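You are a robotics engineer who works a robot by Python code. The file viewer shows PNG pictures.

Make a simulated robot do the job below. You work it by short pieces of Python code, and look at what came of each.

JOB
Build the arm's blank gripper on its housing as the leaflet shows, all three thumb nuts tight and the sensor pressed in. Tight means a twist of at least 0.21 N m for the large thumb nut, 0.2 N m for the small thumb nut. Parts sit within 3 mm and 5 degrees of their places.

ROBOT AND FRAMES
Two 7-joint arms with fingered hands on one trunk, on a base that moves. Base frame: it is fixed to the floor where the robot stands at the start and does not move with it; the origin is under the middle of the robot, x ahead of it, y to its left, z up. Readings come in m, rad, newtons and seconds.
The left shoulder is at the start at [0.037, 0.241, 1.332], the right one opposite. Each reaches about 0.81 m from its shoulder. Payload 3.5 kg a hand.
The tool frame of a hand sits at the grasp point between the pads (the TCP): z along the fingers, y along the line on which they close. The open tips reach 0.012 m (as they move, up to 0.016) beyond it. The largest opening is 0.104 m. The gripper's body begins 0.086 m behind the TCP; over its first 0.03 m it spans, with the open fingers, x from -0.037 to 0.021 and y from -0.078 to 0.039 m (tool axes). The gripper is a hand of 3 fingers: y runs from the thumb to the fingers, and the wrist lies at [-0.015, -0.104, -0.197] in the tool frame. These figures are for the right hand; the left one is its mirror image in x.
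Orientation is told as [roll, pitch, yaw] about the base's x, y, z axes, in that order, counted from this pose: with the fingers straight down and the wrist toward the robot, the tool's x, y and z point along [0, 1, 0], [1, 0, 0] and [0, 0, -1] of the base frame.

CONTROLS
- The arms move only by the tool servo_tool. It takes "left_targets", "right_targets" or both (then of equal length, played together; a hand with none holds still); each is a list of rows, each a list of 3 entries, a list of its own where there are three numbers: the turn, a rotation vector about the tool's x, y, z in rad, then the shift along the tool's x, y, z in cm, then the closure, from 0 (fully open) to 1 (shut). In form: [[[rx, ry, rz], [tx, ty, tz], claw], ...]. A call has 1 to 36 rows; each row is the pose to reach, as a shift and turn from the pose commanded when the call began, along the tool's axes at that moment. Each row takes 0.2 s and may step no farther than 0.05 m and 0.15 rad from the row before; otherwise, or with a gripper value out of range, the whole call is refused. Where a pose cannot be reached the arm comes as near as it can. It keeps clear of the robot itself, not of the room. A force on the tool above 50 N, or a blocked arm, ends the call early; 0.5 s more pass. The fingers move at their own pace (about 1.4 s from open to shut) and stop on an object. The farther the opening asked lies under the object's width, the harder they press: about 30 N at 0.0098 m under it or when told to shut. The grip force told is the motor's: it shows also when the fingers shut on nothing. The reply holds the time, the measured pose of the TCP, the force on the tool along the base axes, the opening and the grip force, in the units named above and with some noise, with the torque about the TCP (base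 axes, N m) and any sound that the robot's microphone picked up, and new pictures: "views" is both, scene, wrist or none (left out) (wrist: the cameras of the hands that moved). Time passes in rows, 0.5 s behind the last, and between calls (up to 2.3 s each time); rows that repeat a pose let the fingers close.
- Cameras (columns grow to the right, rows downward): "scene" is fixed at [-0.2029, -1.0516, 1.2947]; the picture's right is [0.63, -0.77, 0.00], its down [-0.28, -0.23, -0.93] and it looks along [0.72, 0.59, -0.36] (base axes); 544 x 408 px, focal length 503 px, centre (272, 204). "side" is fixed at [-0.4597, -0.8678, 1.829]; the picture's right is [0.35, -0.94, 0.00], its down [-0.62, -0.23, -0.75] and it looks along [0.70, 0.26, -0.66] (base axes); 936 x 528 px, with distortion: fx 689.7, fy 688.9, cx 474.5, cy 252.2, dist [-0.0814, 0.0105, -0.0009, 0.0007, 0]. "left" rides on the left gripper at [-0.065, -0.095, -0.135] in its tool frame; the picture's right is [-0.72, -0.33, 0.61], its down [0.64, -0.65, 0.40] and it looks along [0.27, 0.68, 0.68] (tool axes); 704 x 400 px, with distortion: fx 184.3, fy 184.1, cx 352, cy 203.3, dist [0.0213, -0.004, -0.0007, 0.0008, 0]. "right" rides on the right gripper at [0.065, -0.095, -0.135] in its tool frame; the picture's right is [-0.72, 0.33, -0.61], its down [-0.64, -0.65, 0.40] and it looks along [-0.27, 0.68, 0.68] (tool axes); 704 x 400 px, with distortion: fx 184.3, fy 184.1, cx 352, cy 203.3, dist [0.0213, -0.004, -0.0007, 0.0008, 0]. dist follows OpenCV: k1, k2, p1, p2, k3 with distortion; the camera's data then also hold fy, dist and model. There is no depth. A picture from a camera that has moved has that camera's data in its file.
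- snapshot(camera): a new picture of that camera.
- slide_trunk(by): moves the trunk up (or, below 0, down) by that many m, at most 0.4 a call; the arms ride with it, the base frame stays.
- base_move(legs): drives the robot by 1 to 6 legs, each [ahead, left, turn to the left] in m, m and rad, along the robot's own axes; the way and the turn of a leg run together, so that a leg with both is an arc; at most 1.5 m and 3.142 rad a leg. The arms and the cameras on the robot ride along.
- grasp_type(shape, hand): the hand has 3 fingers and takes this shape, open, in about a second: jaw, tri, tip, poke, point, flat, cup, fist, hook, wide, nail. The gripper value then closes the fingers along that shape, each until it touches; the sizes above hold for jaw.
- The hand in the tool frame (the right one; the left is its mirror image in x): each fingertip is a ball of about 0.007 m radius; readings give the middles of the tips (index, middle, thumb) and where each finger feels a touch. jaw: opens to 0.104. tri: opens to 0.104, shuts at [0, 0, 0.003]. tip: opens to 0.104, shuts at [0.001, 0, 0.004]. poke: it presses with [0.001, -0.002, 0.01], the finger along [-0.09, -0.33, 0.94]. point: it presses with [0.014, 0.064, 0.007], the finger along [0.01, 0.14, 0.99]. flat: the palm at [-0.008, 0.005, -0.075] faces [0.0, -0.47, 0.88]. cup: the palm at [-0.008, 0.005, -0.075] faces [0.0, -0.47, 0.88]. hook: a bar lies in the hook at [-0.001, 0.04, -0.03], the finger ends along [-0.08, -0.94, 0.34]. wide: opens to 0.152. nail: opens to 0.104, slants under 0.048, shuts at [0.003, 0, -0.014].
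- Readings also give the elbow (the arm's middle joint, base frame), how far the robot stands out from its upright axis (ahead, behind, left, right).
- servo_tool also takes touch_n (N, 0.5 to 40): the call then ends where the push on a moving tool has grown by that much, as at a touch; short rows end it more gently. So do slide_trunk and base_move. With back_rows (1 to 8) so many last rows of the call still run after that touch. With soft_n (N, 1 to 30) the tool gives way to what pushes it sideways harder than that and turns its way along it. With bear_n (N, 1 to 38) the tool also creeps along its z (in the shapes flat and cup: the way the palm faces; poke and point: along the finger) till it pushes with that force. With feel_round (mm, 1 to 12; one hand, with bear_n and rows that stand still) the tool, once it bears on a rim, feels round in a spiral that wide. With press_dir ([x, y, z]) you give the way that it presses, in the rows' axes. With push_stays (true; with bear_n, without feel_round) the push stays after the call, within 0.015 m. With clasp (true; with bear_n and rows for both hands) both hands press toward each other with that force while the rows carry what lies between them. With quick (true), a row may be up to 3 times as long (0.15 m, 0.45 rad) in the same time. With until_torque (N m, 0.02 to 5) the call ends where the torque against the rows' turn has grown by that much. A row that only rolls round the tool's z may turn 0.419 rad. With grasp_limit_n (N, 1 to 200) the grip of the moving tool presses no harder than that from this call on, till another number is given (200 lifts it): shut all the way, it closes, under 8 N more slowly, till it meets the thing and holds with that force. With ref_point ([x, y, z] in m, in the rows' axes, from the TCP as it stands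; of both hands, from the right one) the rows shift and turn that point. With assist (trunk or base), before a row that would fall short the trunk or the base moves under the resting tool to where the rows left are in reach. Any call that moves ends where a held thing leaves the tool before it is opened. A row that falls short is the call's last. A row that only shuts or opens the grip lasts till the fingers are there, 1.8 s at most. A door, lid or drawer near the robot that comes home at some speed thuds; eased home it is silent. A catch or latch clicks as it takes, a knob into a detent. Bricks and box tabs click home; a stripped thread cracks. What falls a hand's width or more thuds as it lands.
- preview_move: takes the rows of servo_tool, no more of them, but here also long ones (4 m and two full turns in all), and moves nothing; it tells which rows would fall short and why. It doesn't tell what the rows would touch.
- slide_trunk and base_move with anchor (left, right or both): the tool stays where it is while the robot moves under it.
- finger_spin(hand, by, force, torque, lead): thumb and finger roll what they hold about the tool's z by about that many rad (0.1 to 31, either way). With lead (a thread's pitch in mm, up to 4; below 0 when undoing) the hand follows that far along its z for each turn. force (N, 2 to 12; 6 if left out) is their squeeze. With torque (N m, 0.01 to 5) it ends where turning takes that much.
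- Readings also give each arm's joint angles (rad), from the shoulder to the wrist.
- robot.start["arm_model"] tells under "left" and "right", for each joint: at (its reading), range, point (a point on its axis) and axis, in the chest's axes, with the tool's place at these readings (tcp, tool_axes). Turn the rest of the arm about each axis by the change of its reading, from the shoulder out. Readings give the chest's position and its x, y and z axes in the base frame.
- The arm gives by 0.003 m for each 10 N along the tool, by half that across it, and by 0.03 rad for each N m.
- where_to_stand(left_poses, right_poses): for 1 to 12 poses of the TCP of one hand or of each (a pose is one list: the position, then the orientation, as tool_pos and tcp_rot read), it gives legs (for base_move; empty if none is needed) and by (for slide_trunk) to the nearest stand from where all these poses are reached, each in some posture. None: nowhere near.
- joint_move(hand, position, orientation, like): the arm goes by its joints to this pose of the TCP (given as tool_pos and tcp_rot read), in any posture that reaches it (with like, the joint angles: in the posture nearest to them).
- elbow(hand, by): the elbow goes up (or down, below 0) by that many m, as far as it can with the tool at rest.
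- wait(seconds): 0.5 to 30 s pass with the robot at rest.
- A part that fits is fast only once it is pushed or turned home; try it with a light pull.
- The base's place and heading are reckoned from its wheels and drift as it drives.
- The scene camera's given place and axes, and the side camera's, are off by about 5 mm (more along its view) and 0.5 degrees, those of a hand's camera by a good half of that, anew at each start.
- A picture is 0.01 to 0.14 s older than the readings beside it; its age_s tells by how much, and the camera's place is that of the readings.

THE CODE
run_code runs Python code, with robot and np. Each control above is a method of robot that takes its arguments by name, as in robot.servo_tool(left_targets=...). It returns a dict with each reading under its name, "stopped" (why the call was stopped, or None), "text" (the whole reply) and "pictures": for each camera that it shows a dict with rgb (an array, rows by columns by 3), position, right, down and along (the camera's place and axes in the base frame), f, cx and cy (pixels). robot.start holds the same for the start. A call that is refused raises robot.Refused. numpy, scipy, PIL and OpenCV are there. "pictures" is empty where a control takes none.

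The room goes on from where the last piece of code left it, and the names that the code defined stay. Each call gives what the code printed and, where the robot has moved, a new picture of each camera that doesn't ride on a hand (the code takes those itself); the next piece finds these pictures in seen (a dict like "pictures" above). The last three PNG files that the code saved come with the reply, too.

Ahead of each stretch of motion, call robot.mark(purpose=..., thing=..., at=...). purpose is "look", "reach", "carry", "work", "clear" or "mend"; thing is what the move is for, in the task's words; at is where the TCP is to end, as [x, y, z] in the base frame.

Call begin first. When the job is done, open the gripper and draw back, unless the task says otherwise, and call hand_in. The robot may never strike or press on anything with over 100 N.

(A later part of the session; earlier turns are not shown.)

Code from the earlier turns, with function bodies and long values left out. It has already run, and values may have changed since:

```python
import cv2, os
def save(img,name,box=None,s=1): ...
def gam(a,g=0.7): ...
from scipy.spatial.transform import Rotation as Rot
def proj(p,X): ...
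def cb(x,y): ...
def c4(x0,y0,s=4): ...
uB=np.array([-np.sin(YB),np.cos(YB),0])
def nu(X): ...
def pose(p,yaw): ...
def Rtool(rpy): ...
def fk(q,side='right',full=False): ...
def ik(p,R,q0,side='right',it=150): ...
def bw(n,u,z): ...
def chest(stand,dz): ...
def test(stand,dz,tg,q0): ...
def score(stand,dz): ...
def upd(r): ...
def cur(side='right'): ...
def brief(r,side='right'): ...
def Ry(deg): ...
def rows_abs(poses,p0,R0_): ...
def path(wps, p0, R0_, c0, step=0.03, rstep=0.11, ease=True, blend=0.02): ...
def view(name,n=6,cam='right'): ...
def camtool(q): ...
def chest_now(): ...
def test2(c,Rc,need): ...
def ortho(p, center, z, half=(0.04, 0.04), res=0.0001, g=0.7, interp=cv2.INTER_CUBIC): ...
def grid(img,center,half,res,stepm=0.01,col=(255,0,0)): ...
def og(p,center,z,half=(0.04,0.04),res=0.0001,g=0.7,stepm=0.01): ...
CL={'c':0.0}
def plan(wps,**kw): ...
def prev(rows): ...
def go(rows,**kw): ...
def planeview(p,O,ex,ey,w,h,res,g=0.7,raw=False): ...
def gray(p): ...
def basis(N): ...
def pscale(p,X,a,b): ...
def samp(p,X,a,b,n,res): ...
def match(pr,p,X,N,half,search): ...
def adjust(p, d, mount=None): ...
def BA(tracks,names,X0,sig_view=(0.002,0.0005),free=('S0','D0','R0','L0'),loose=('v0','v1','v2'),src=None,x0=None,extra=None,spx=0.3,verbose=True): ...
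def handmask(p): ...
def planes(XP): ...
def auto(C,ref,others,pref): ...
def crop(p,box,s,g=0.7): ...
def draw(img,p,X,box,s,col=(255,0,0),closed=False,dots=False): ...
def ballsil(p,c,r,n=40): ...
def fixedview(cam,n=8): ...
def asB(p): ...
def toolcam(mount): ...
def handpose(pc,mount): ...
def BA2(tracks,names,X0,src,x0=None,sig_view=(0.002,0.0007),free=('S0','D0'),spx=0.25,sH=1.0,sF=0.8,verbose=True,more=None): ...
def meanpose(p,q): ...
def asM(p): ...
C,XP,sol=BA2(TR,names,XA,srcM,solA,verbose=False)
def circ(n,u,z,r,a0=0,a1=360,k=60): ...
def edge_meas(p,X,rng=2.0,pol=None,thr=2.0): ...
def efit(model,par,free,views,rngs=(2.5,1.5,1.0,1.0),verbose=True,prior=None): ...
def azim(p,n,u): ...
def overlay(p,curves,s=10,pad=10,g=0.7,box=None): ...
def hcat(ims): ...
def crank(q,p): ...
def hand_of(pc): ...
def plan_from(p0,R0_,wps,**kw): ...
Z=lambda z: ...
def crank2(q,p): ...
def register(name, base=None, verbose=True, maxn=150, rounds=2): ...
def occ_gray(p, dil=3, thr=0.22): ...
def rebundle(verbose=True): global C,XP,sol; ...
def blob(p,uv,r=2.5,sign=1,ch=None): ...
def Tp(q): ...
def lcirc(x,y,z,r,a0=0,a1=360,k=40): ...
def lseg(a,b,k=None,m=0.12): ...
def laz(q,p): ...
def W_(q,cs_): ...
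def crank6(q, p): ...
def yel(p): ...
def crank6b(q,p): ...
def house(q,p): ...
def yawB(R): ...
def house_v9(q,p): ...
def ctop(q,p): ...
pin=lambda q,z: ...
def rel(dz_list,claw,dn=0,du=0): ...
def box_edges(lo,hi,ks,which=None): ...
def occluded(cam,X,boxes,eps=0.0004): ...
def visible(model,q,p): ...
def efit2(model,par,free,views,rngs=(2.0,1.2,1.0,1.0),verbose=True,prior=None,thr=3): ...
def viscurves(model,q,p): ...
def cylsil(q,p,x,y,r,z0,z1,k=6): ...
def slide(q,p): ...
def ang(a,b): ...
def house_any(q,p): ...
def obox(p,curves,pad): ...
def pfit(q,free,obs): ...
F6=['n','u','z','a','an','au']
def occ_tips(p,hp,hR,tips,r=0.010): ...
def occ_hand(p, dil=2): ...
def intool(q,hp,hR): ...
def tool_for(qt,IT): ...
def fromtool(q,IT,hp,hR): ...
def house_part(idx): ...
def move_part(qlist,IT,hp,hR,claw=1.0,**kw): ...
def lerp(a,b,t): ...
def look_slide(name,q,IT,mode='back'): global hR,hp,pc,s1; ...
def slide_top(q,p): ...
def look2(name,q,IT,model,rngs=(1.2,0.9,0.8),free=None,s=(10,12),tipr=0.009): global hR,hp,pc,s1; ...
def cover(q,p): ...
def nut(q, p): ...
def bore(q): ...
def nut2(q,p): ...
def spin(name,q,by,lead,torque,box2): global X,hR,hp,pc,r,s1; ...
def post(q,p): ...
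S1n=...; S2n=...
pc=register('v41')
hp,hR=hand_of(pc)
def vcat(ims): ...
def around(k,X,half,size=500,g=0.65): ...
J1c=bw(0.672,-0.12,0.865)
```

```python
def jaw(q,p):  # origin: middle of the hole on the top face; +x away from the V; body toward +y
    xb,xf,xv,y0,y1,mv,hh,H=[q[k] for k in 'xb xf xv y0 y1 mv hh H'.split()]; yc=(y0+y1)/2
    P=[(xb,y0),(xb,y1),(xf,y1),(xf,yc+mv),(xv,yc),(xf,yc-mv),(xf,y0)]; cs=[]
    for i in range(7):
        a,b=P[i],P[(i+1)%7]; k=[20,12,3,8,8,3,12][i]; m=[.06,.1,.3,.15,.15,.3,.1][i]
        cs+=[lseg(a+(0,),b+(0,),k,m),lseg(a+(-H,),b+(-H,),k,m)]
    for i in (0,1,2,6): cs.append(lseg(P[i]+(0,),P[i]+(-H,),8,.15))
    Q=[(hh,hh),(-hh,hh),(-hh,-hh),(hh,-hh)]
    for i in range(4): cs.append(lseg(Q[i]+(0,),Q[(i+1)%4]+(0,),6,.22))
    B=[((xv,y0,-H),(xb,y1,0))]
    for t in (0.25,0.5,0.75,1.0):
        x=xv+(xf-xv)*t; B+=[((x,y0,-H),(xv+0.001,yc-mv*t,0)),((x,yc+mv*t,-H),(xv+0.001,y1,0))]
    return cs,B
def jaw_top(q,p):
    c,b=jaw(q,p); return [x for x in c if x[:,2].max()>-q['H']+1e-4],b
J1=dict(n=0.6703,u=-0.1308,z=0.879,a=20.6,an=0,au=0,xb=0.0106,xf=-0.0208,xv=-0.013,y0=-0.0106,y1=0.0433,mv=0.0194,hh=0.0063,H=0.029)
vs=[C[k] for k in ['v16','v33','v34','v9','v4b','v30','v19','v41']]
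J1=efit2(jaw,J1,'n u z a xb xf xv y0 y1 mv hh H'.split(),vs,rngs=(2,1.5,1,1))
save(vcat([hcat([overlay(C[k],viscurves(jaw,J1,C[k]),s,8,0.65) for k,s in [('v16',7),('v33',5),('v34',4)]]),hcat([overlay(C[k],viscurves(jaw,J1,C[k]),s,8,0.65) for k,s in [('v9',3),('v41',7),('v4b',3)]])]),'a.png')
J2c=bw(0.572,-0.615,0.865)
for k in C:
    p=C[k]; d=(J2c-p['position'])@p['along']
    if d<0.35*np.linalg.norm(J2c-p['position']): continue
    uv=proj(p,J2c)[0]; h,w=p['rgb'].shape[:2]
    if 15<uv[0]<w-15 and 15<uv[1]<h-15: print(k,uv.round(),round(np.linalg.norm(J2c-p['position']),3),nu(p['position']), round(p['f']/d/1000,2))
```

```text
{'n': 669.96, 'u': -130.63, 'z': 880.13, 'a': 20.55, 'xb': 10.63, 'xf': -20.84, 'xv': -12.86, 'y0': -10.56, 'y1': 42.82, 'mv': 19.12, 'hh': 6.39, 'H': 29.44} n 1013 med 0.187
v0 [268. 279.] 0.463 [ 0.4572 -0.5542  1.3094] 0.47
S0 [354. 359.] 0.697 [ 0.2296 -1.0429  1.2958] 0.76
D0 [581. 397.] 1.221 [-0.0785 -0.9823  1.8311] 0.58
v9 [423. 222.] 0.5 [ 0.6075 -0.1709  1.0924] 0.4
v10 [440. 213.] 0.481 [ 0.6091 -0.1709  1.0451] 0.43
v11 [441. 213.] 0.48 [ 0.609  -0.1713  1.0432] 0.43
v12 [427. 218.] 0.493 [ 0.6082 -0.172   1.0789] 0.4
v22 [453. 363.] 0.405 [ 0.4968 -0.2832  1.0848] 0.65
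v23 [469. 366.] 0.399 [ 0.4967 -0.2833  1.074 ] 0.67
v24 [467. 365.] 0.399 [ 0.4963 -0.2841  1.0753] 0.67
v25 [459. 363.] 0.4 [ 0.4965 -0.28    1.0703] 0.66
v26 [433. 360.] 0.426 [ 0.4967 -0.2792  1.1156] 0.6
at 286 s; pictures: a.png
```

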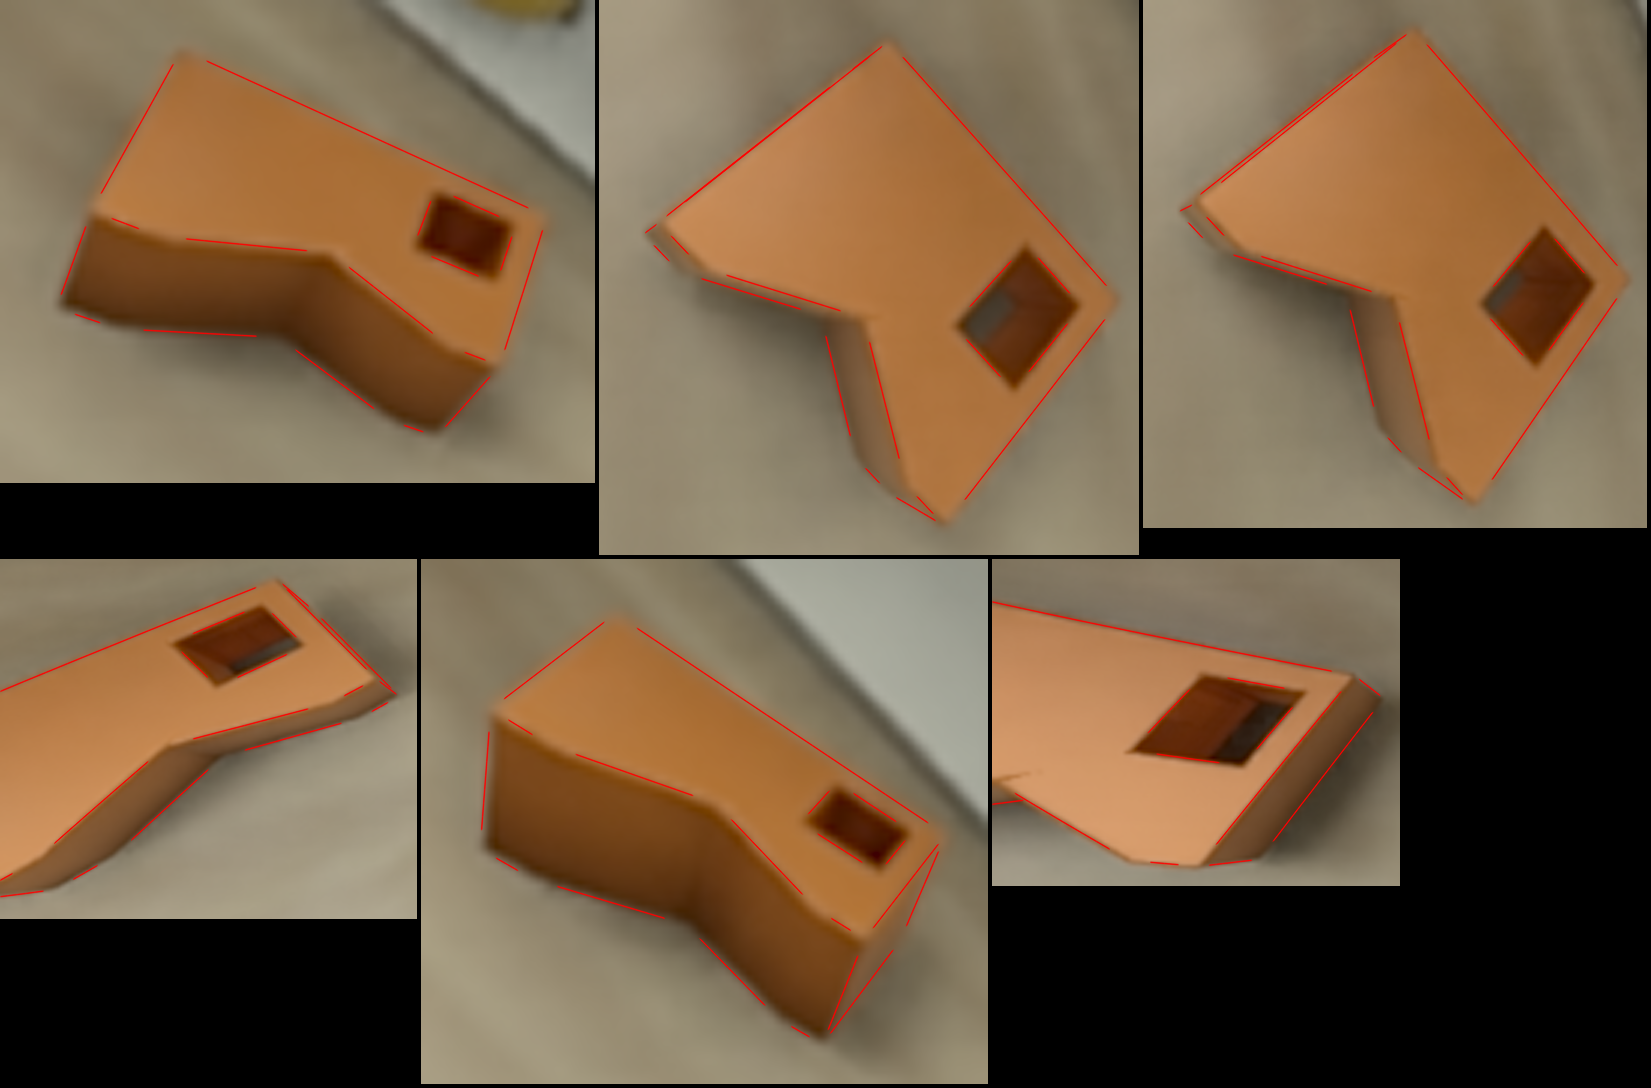

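```python
J2c=bw(0.572,-0.615,0.865)
save(vcat([hcat([og(C[k],(0.575,-0.615),0.880,(0.05,0.05),0.0002,0.65) for k in ['v0','S0','v22']]),hcat([around(k,J2c,0.05,500) for k in ['v0','S0','v22']])]),'a.png')
s1=fixedview('scene',12); sd=fixedview('side',12)
save(hcat([crop(s1,(385,185,465,260),9,0.7),crop(sd,(555,200,630,270),10,0.7)]),'b.png')
```

```text
at 286 s; pictures: a.png, b.png
```

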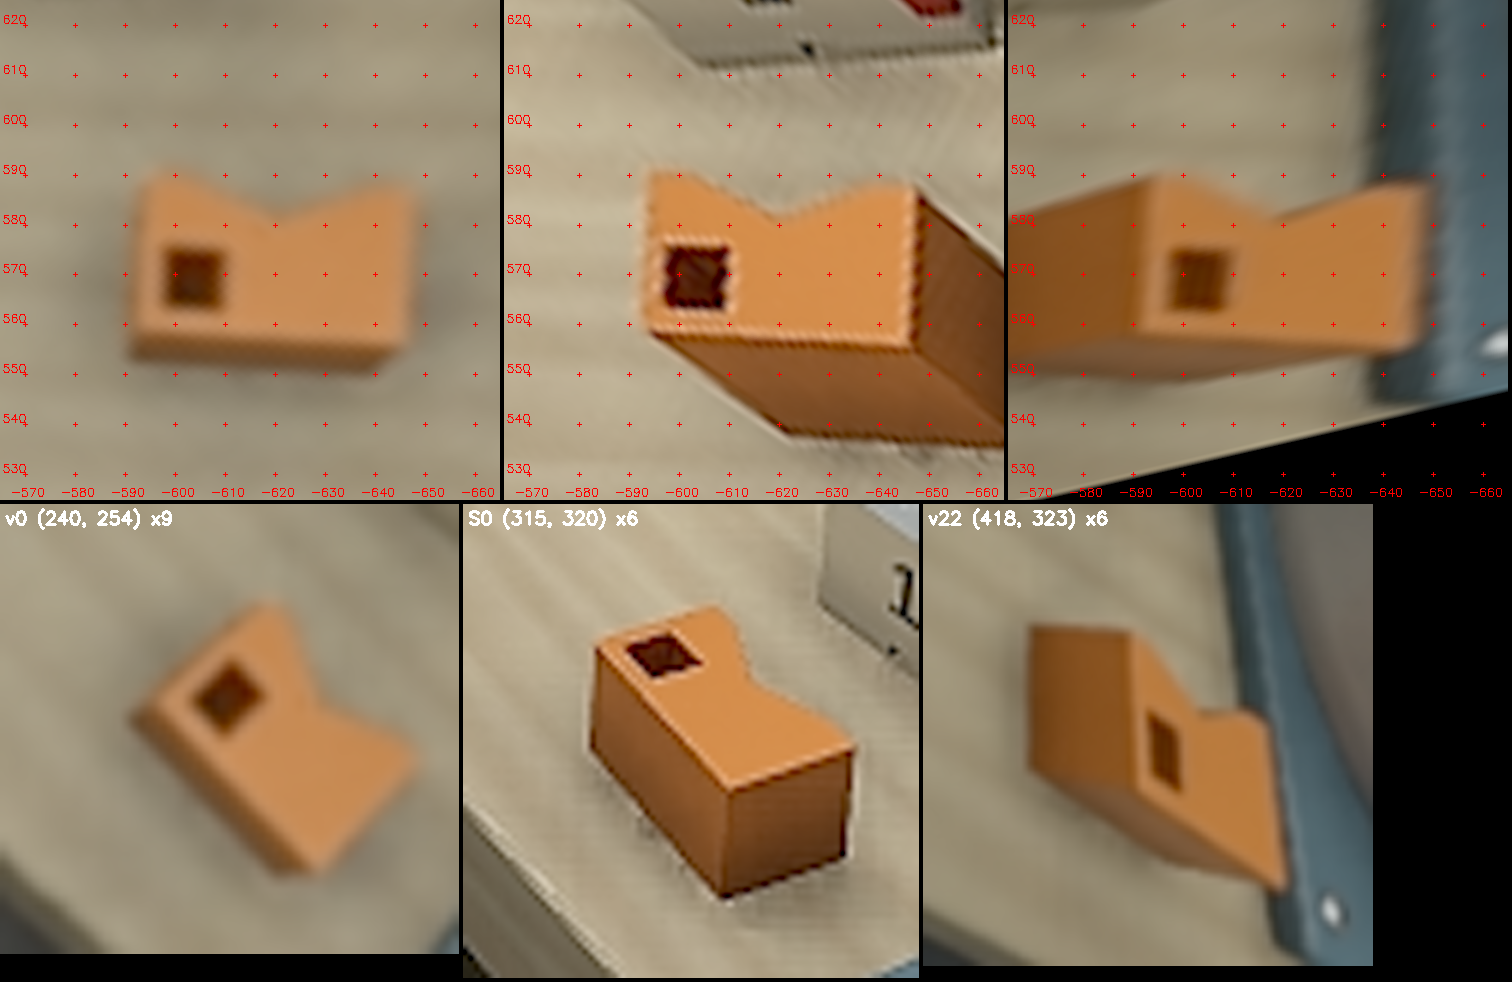

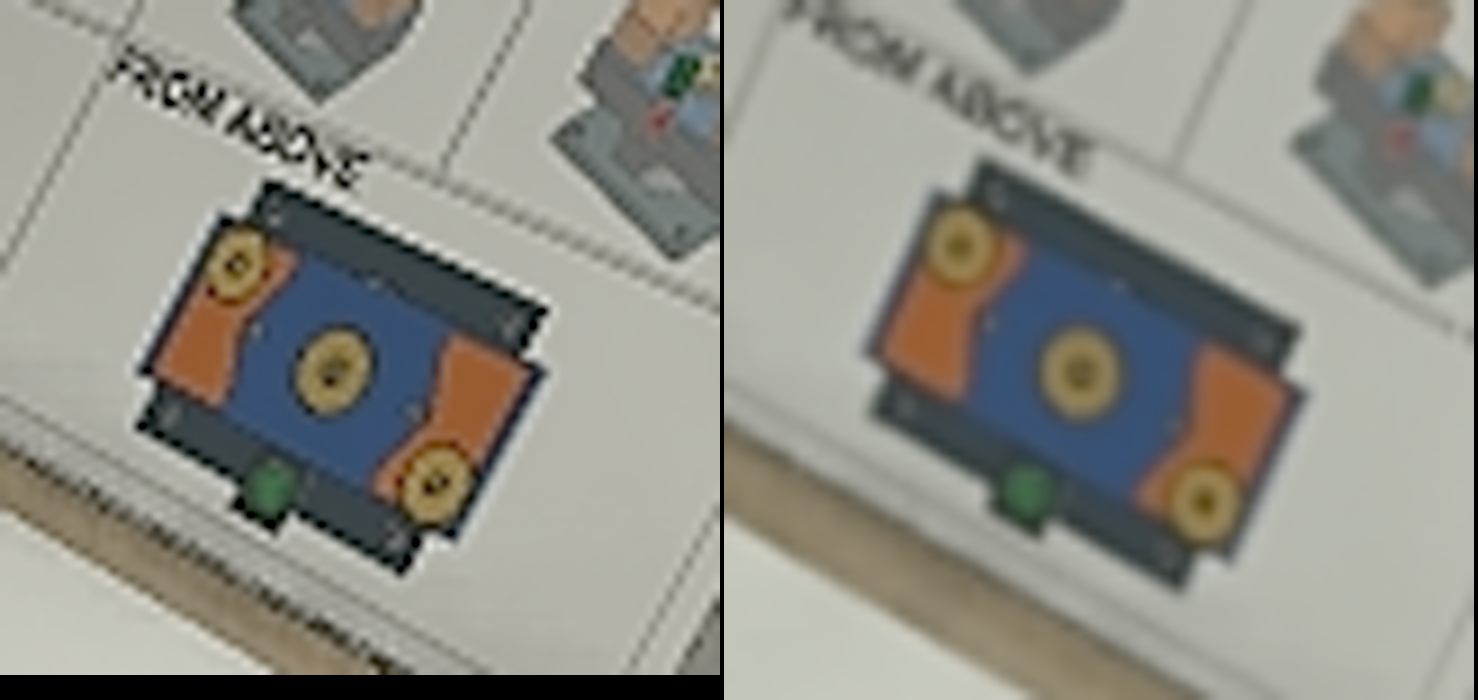

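```python
J2=efit2(jaw,dict(J1,n=0.5695,u=-0.6035,a=177),['n','u','z','a'],[C[k] for k in ['v0','S0','v22','v25','D0']],rngs=(2,1.5,1,1))
occ_hand(pc,1)
S1n=efit2(post,S1n,['n','u'],[pc],rngs=(1.5,1,1)); S2n=efit2(post,S2n,['n','u'],[pc],rngs=(1.5,1,1))
o,R=Tp(J1); G1=o+R@np.array([-0.001,0.0161,-0.006]); print(nu(G1))
RG=Ry(J1['a'])
p0=hp.copy()
rows=[[[0,0,0],[0,0,0],0.6]]
CL['c']=0.6
wps=[(p0+Z(0.062),hR,0.6),(bw(0.650,-0.165,0.989),Ry(18),0.6),(G1+Z(0.048),RG,0.6)]
rows+=plan_from(hp,hR,wps,step=0.03,blend=0.02)
for x in rows: print(nu(hp+hR@np.array(x[1])/100),round(x[2],2))
t=prev(rows)
```

```text
{'n': 568.93, 'u': -603.52, 'z': 880.02, 'a': 176.54} n 704 med 0.165
{'n': 594.56, 'u': -336.14} n 48 med 0.239
{'n': 628.06, 'u': -234.25} n 42 med 0.221
[ 0.6634 -0.1159  0.8741]
[ 0.6117 -0.2842  0.9271] 0.6
[ 0.6117 -0.2842  0.9407] 0.6
[ 0.6117 -0.2842  0.9678] 0.6
[ 0.6145 -0.2756  0.9859] 0.6
[ 0.6218 -0.2528  0.9891] 0.6
[ 0.6301 -0.227   0.9891] 0.6
[ 0.6384 -0.2012  0.989 ] 0.6
[ 0.6464 -0.176   0.9877] 0.6
[ 0.6525 -0.1557  0.9757] 0.6
[ 0.6569 -0.1397  0.9545] 0.6
[ 0.6612 -0.1238  0.9329] 0.6
[ 0.6634 -0.1159  0.9221] 0.6
12 ['every row is in reach']
at 286 s; pictures: scene, side
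```

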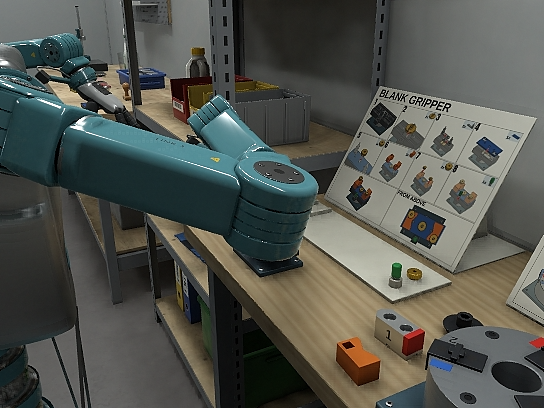

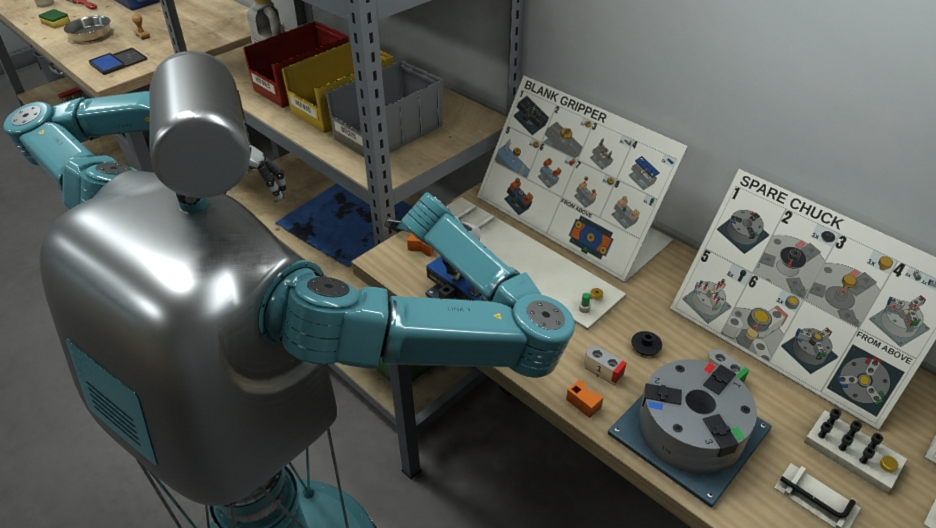

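```python
robot.mark(purpose='reach',thing='first jaw',at=list(map(float,G1)))
r=go(rows)
r=upd(robot.grasp_type(shape='jaw',hand='right')); CL['c']=0; brief(r)
v=view('v42',8); pc=register('v42'); hp,hR=hand_of(pc); print(nu(hp),yawB(hR))
J1b=efit2(jaw,J1,['n','u','a'],[pc],rngs=(1.5,1,1))
save(hcat([overlay(pc,viscurves(jaw,J1b,pc),8,25,0.65),gam(pc['rgbf'],0.7)]),'a.png')
```

```text
t=290.1 stop=None nu=[ 0.6655 -0.1161  0.9216] rpy=[-0.11  0.34] yawB=19.99 F=[-0.2, -0.7, 0.0] M=[-0.02, -0.01, 0.0] gap=0.0423 gf=0.0 q=[1.417, 0.347, -1.346, 1.721, 0.721, -1.442, 1.121]
    right joints allow a turn about the tool's z of: [1.92, -2.094]
t=291.0 stop=None nu=[ 0.6654 -0.1164  0.9218] rpy=[0.   0.34] yawB=19.99 F=[0.6, -0.4, 0.6] M=[0.02, -0.04, -0.02] gap=0.0992 gf=0.0 q=[1.417, 0.349, -1.344, 1.723, 0.721, -1.442, 1.122]
v42 52 med 0.11 [ 0.01 -0.   -0.1 ] [0.24 0.14 0.01]
[ 0.6653 -0.1163  0.9223] 19.933452349518202
{'n': 670.12, 'u': -130.43, 'a': 20.44} n 133 med 0.158
at 291 s; pictures: scene, side, a.png
```

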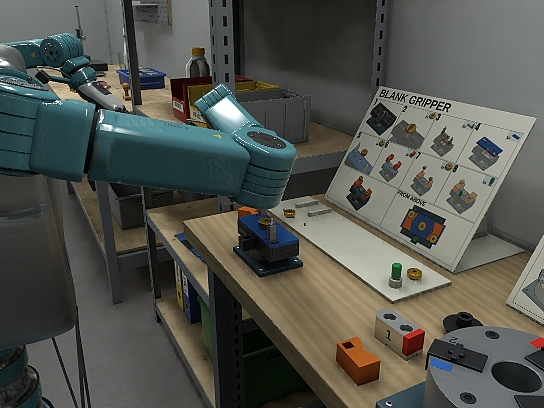

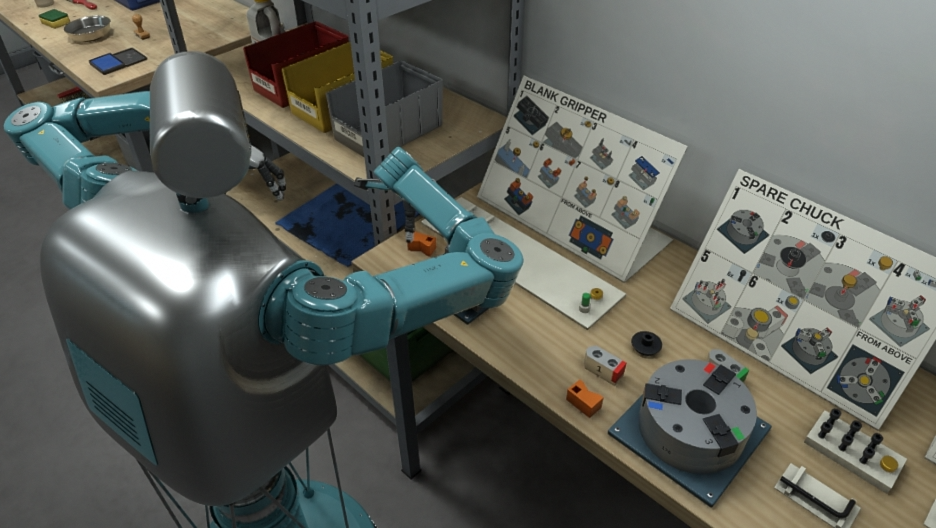

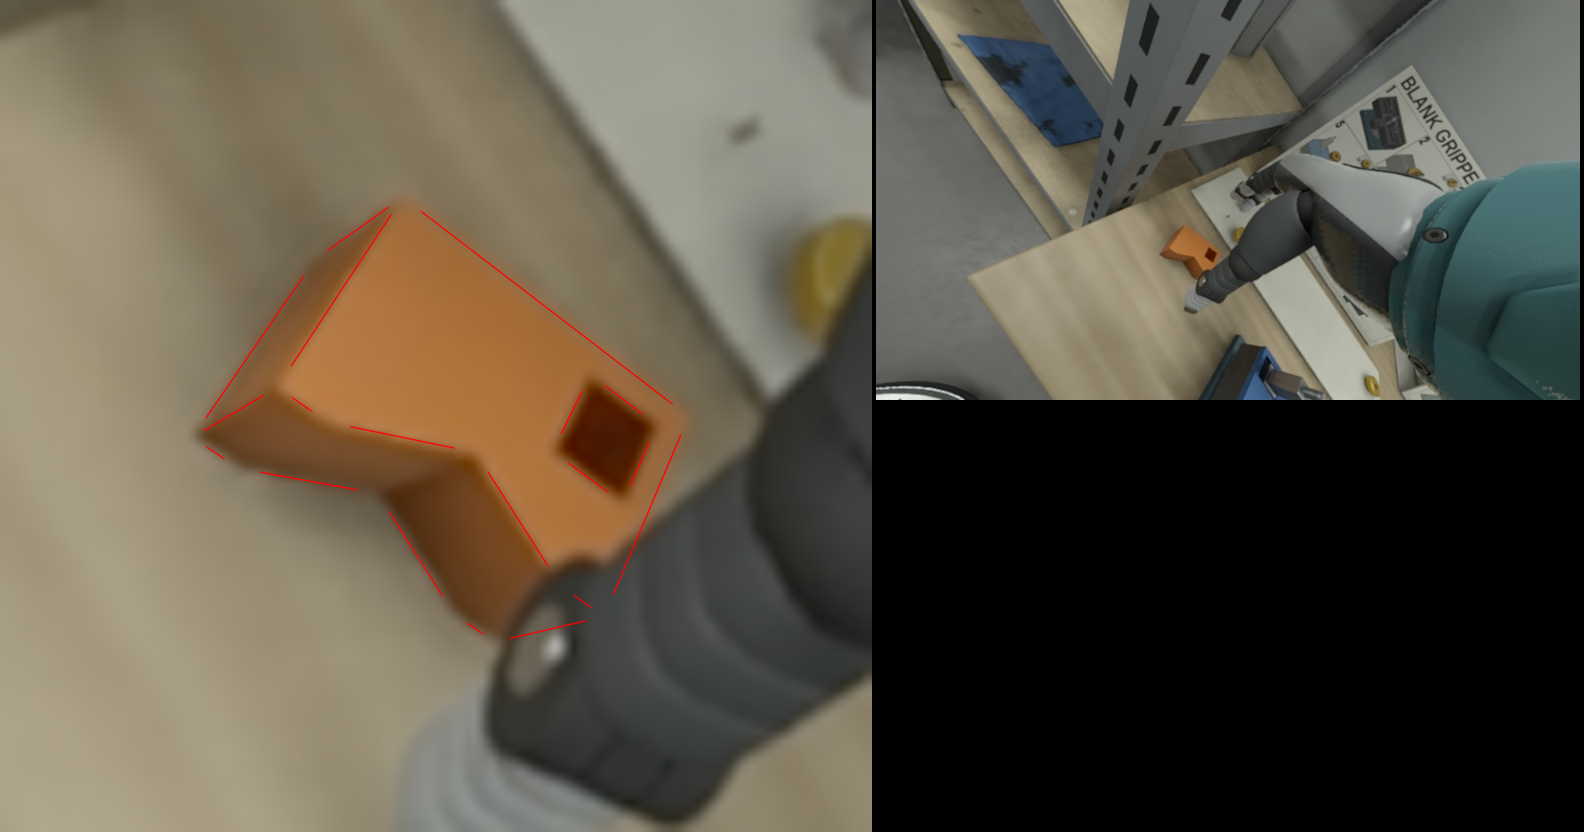

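```python
J1=dict(J1b,z=0.880); o,R=Tp(J1); G1=o+R@np.array([-0.001,0.0161,-0.006]); RG=Ry(J1['a'])
d=G1-hp
poses=[(G1+Z(0.040),RG,0.2),(G1+Z(0.030),RG,0.38),(G1+Z(0.020),RG,0.50),(G1+Z(0.010),RG,0.56),(G1+Z(0.003),RG,0.60),(G1,RG,0.64),(G1,RG,0.70),(G1,RG,1.0)]
r=go(rows_abs(poses,hp,hR),grasp_limit_n=14); print(r['right_fingertips'])
v=view('v43',8); pc=register('v43'); hp,hR=hand_of(pc); print(nu(hp),yawB(hR)); occ_hand(pc,1)
J1c=efit2(jaw,J1,['n','u','a'],[pc],rngs=(1.5,1,1)); IT=intool(J1c,hp,hR); print(IT[0])
save(overlay(pc,viscurves(jaw,J1c,pc),8,25,0.65),'a.png')
```

```text
t=294.3 stop=None nu=[ 0.6637 -0.1161  0.8724] rpy=[ 0.06 -0.4 ] yawB=20.62 F=[-0.6, 0.2, 0.1] M=[-0.01, 0.02, -0.02] gap=0.0201 gf=14.6 q=[1.326, 0.353, -1.389, 1.695, 0.614, -1.354, 1.138]
    right_touch: [[0.0056, 0.0091, 0.0038], [-0.0111, 0.0093, 0.0044], [-0.0004, -0.0153, 0.0023]]
    right joints allow a turn about the tool's z of: [1.92, -2.094]
[[0.0063, 0.0139, 0.0039], [-0.0109, 0.0153, 0.0033], [-0.0003, -0.0215, 0.0035]]
v43 92 med 0.12 [-0.09 -0.1  -0.05] [ 0.74 -0.    0.67]
[ 0.6647 -0.1164  0.8735] 20.545078616753
{'n': 669.45, 'u': -131.32, 'a': 21.1} n 79 med 0.116
[-0.0156 -0.0008 -0.0065]
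at 294 s; pictures: scene, side, a.png
```

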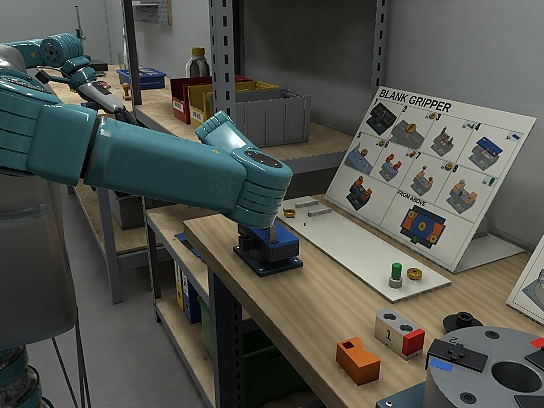

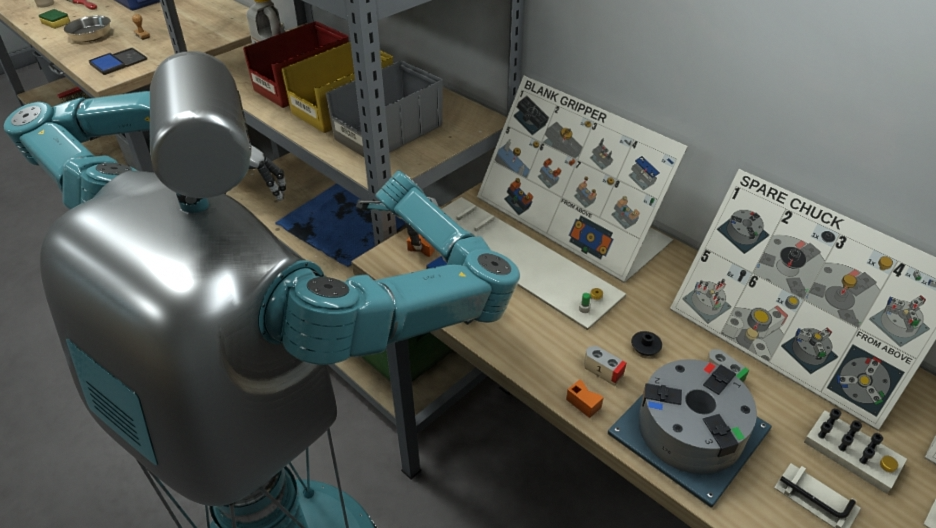

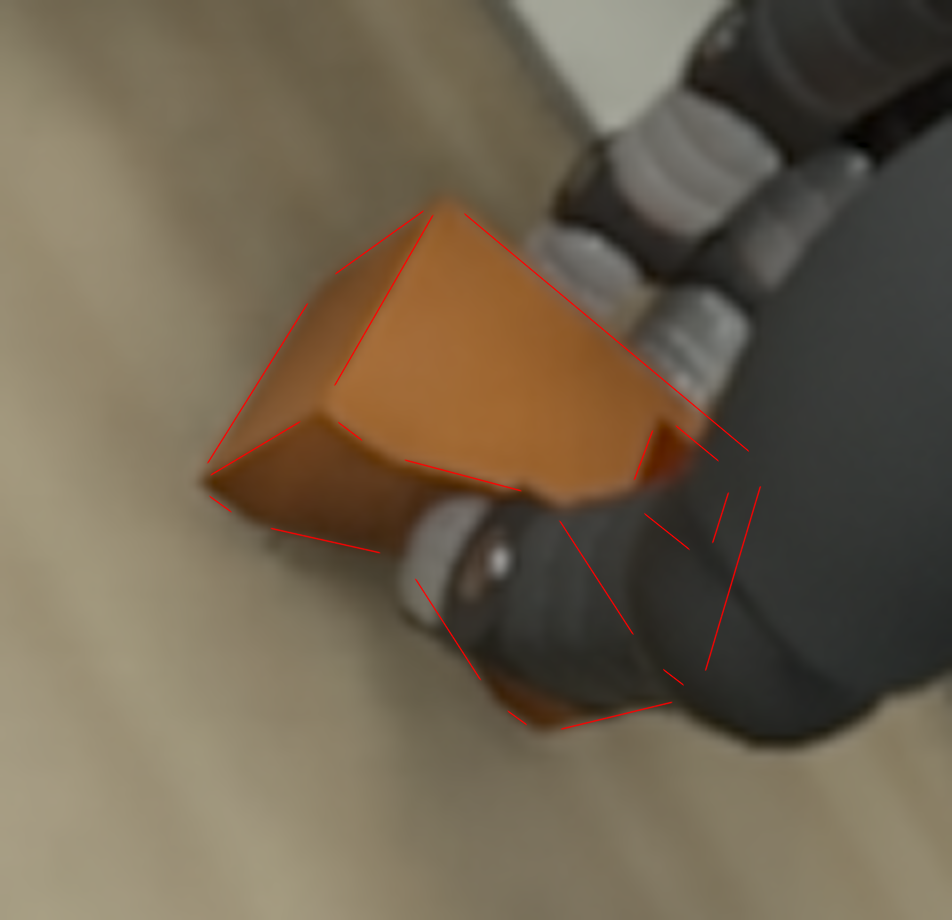

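```python
J1=J1c
qt=dict(J1,n=S2n['n'],u=S2n['u'],z=0.9955,a=90,an=0,au=0)
pt,Rt=tool_for(qt,IT); print(nu(pt),yawB(Rt))
wps=[(hp+Z(0.03),hR,1),(bw(0.655,-0.135,0.997),Ry(50),1),(pt+Z(0.006)+0.01*uB,Ry(86),1),(pt,Rt,1)]
rows=plan_from(hp,hR,wps,step=0.025,blend=0.02)
for x in rows: print(nu(hp+hR@np.array(x[1])/100),round(yawB(hR@Rot.from_rotvec(x[0]).as_matrix())))
t=prev(rows)
if 'every row' in t['text']:
    robot.mark(purpose='carry',thing='first jaw',at=list(map(float,pt-Z(0.051))))
    r=go(rows); print(r['right_fingertips'])
    J1,IT=look2('v44',J1,IT,jaw,rngs=(2,1.2,0.9),s=(7,12)); print(IT[0])
```

```text
[ 0.6124 -0.2333  0.989 ] 89.44855038711447
[ 0.6647 -0.1164  0.8852] 21
[ 0.664  -0.1178  0.9068] 22
[ 0.6624 -0.1209  0.9262] 28
[ 0.6604 -0.1246  0.9449] 34
[ 0.6585 -0.1283  0.9636] 39
[ 0.6565 -0.1322  0.9821] 45
[ 0.6528 -0.1397  0.994 ] 51
[ 0.6466 -0.1525  0.9966] 57
[ 0.6396 -0.1669  0.9963] 63
[ 0.6327 -0.1813  0.996 ] 69
[ 0.6257 -0.1958  0.9957] 75
[ 0.6187 -0.2102  0.9953] 81
[ 0.6131 -0.2251  0.9931] 87
[ 0.6124 -0.2333  0.989 ] 89
14 ['every row is in reach']
t=297.7 stop=None nu=[ 0.6132 -0.2324  0.9901] rpy=[ 0.17 -0.52] yawB=89.78 F=[-0.7, -0.6, -1.1] M=[-0.01, -0.05, 0.01] gap=0.0168 gf=13.3 q=[1.419, 0.794, -1.096, 1.815, 1.703, -1.271, -0.457]
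    right_touch: [[0.0058, 0.0088, 0.004], [-0.0127, 0.0087, 0.0037], [0.0002, -0.0162, 0.0037]]
    right joints allow a turn about the tool's z of: [3.665, -2.618]
[[0.0053, 0.0138, 0.0037], [-0.0116, 0.0145, 0.0039], [-0.0002, -0.0198, 0.0035]]
v44 68 med 0.12 [-0.1  -0.19 -0.09] [-0.44  0.52 -0.91]
pred {'n': 628.28, 'u': -234.41, 'z': 995.78, 'a': 90.19, 'an': 0.03, 'au': -0.01}
{'n': 628.34, 'u': -235.64, 'z': 996.75, 'a': 89.2, 'an': 0.36, 'au': -0.91} n 114 med 0.159
[-0.0157 -0.002  -0.0074]
at 298 s; pictures: scene, side, a.png
```

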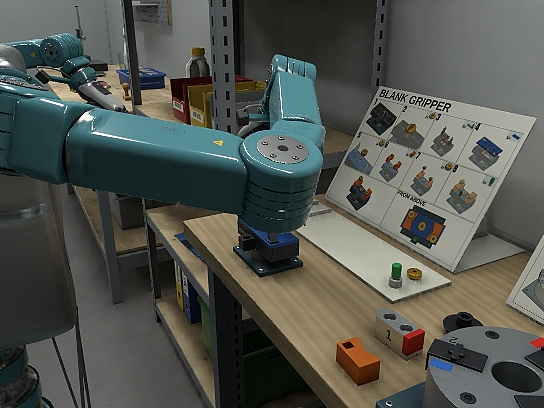

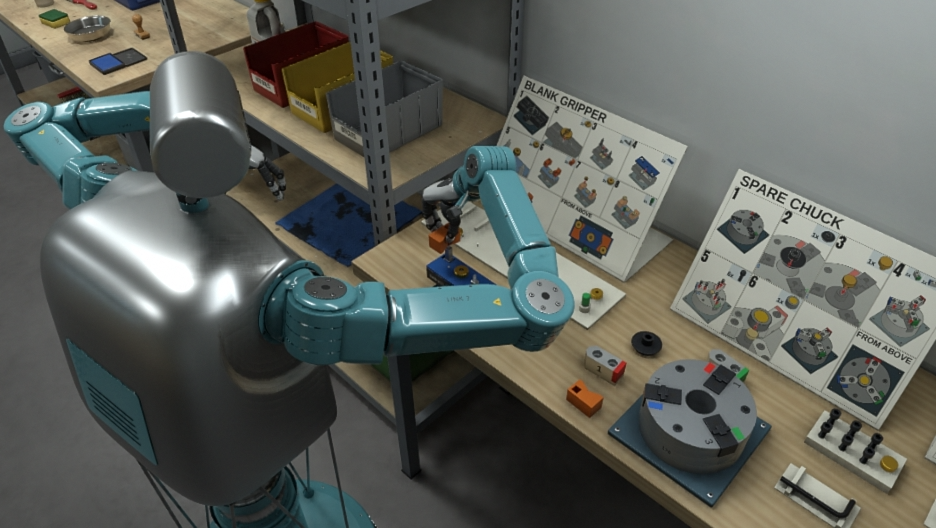

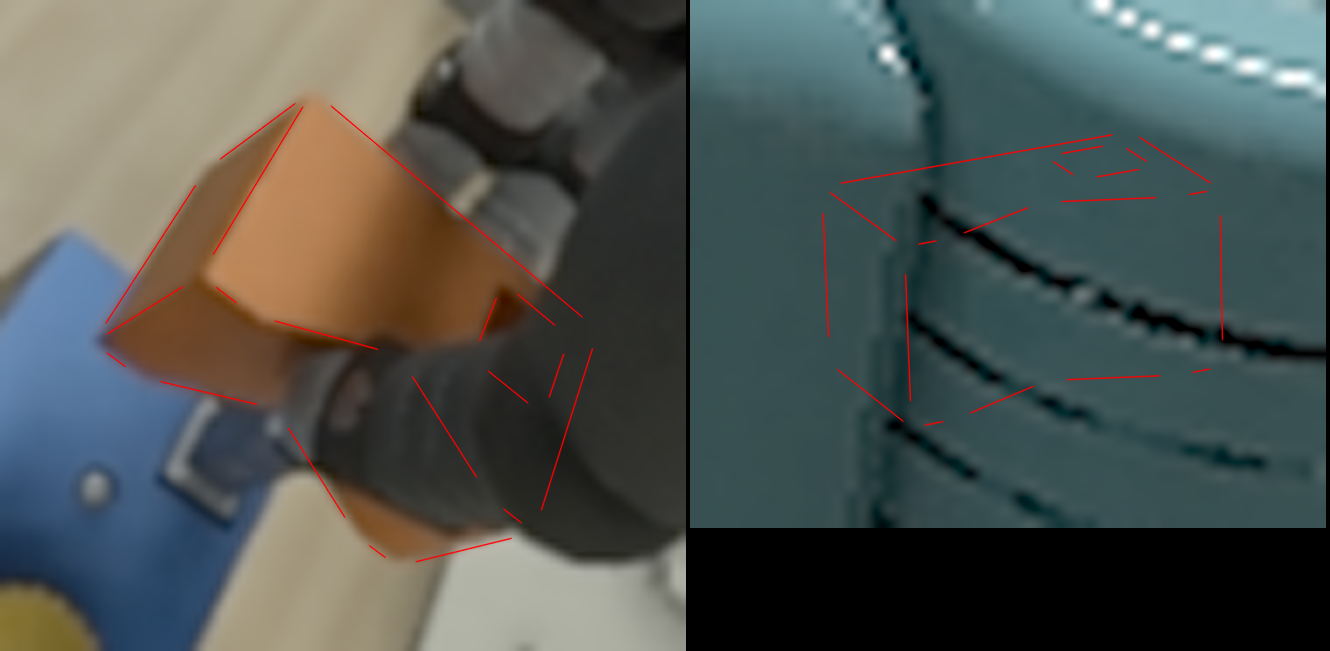

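```python
sd=fixedview('side',16); occ_tips(sd,hp,hR,pc['tips'],0.010); occ_hand(pc,1)
qa=efit2(jaw,J1,F6,[pc,sd],rngs=(1.2,1,0.9))
qb=efit2(jaw,dict(J1,z=0.9958),['n','u','a','an','au'],[pc],rngs=(1.2,1,0.9))
qc=efit2(jaw,dict(J1,z=0.9958),F6,[pc],rngs=(1.2,1,0.9))
def holebot(q):
    o,R=Tp(q); return nu(o+R@np.array([0,0,-q['H']]))
print(holebot(qa),holebot(qb),holebot(qc))
S2m=efit2(post,S2n,['n','u'],[pc,sd],rngs=(1.2,1,0.9))
save(hcat([overlay(pc,viscurves(jaw,qa,pc)+viscurves(post,S2m,pc),8,14,0.6),overlay(sd,viscurves(jaw,qa,sd)+viscurves(post,S2m,sd),16,8,0.6)]),'a.png')
```

```text
{'n': 628.19, 'u': -236.07, 'z': 997.35, 'a': 89.09, 'an': 0.16, 'au': -1.06} n 168 med 0.159
{'n': 628.59, 'u': -234.91, 'a': 89.38, 'an': 0.13, 'au': -0.81} n 75 med 0.089
{'n': 628.52, 'u': -235.08, 'z': 996.03, 'a': 89.33, 'an': 0.16, 'au': -0.84} n 75 med 0.097
[ 0.6287 -0.236   0.9679] [ 0.629  -0.2348  0.9664] [ 0.629  -0.235   0.9666]
{'n': 627.54, 'u': -234.67} n 71 med 0.286
at 298 s; pictures: a.png
```

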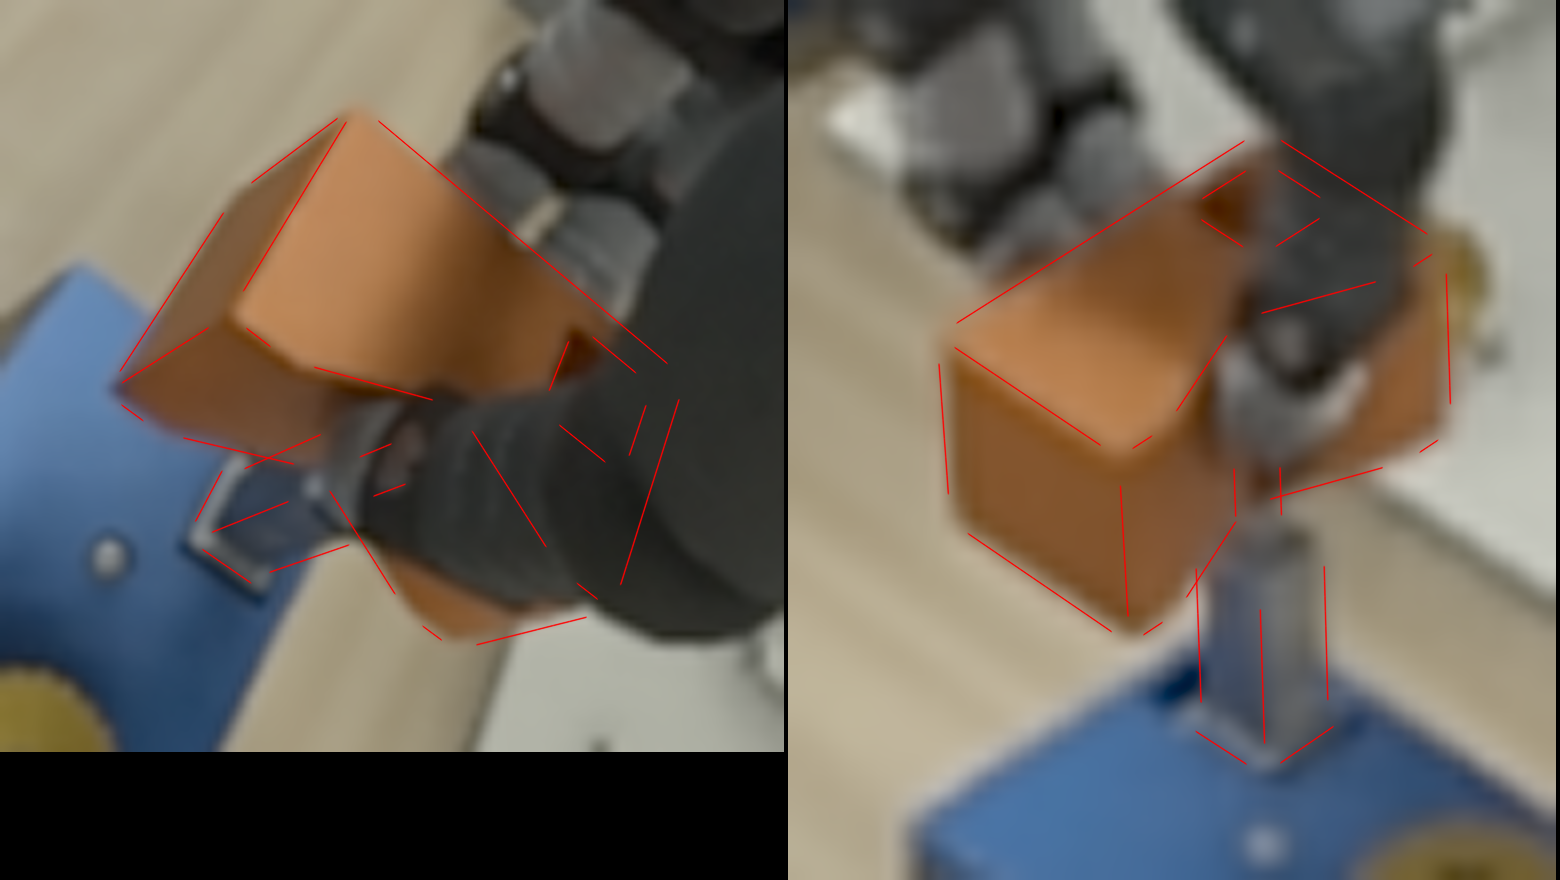

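```python
J1=qc; IT=intool(J1,hp,hR)
def look3(name,q,IT,model,rngs=(1.2,0.9,0.8),free=None,s=(8,14),cam='side',use=True,prior=None):
    global pc,s1,hp,hR
    v=view(name,10); pc=register(name); hp,hR=hand_of(pc); s1=fixedview(cam,10)
    q=fromtool(q,IT,hp,hR); occ_hand(pc,1); occ_tips(s1,hp,hR,pc['tips'],0.010)
    print('pred',{k:round(float(q[k])*(1 if k[0]=='a' else 1000),2) for k in F6})
    q=efit2(model,q,free or F6,[pc,s1] if use else [pc],rngs=rngs,prior={k:(q[k],v_) for k,v_ in (prior or {}).items()})
    save(hcat([overlay(pc,viscurves(model,q,pc),s[0],20,0.6),overlay(s1,viscurves(model,q,s1),s[1],14,0.6)]),'a.png')
    return q,intool(q,hp,hR)
qt=dict(J1,n=0.6279,u=-0.2345,a=90,an=0,au=0)
ql=[dict(qt,z=z) for z in (0.991,0.985,0.980,0.977,0.976)]
r=move_part(ql,IT,hp,hR,touch_n=3.5)
J1,IT=look3('v45',J1,IT,jaw,use=False,prior={'z':0.0003}); print(holebot(J1),IT[0])
```

```text
t=299.1 stop=None nu=[ 0.611  -0.2323  0.9696] rpy=[ 0.86 -0.29] yawB=90.06 F=[0.1, 0.4, -0.7] M=[0.02, 0.02, 0.03] gap=0.0168 gf=13.7 q=[1.381, 0.789, -1.11, 1.805, 1.686, -1.25, -0.483]
    right_touch: [[0.0055, 0.0094, 0.0044], [-0.0119, 0.0088, 0.0035], [0.0002, -0.016, 0.0036]]
    right joints allow a turn about the tool's z of: [3.665, -2.618]
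v45 54 med 0.11 [-0.09 -0.24 -0.02] [-0.3   0.93 -1.08]
pred {'n': 627.45, 'u': -233.91, 'z': 975.47, 'a': 89.76, 'an': -0.07, 'au': -0.2}
{'n': 627.51, 'u': -233.86, 'z': 975.45, 'a': 89.96, 'an': 0.26, 'au': -0.14} n 77 med 0.106
[ 0.6276 -0.2337  0.946 ] [-0.016  -0.0014 -0.0067]
at 299 s; pictures: scene, side, a.png
```

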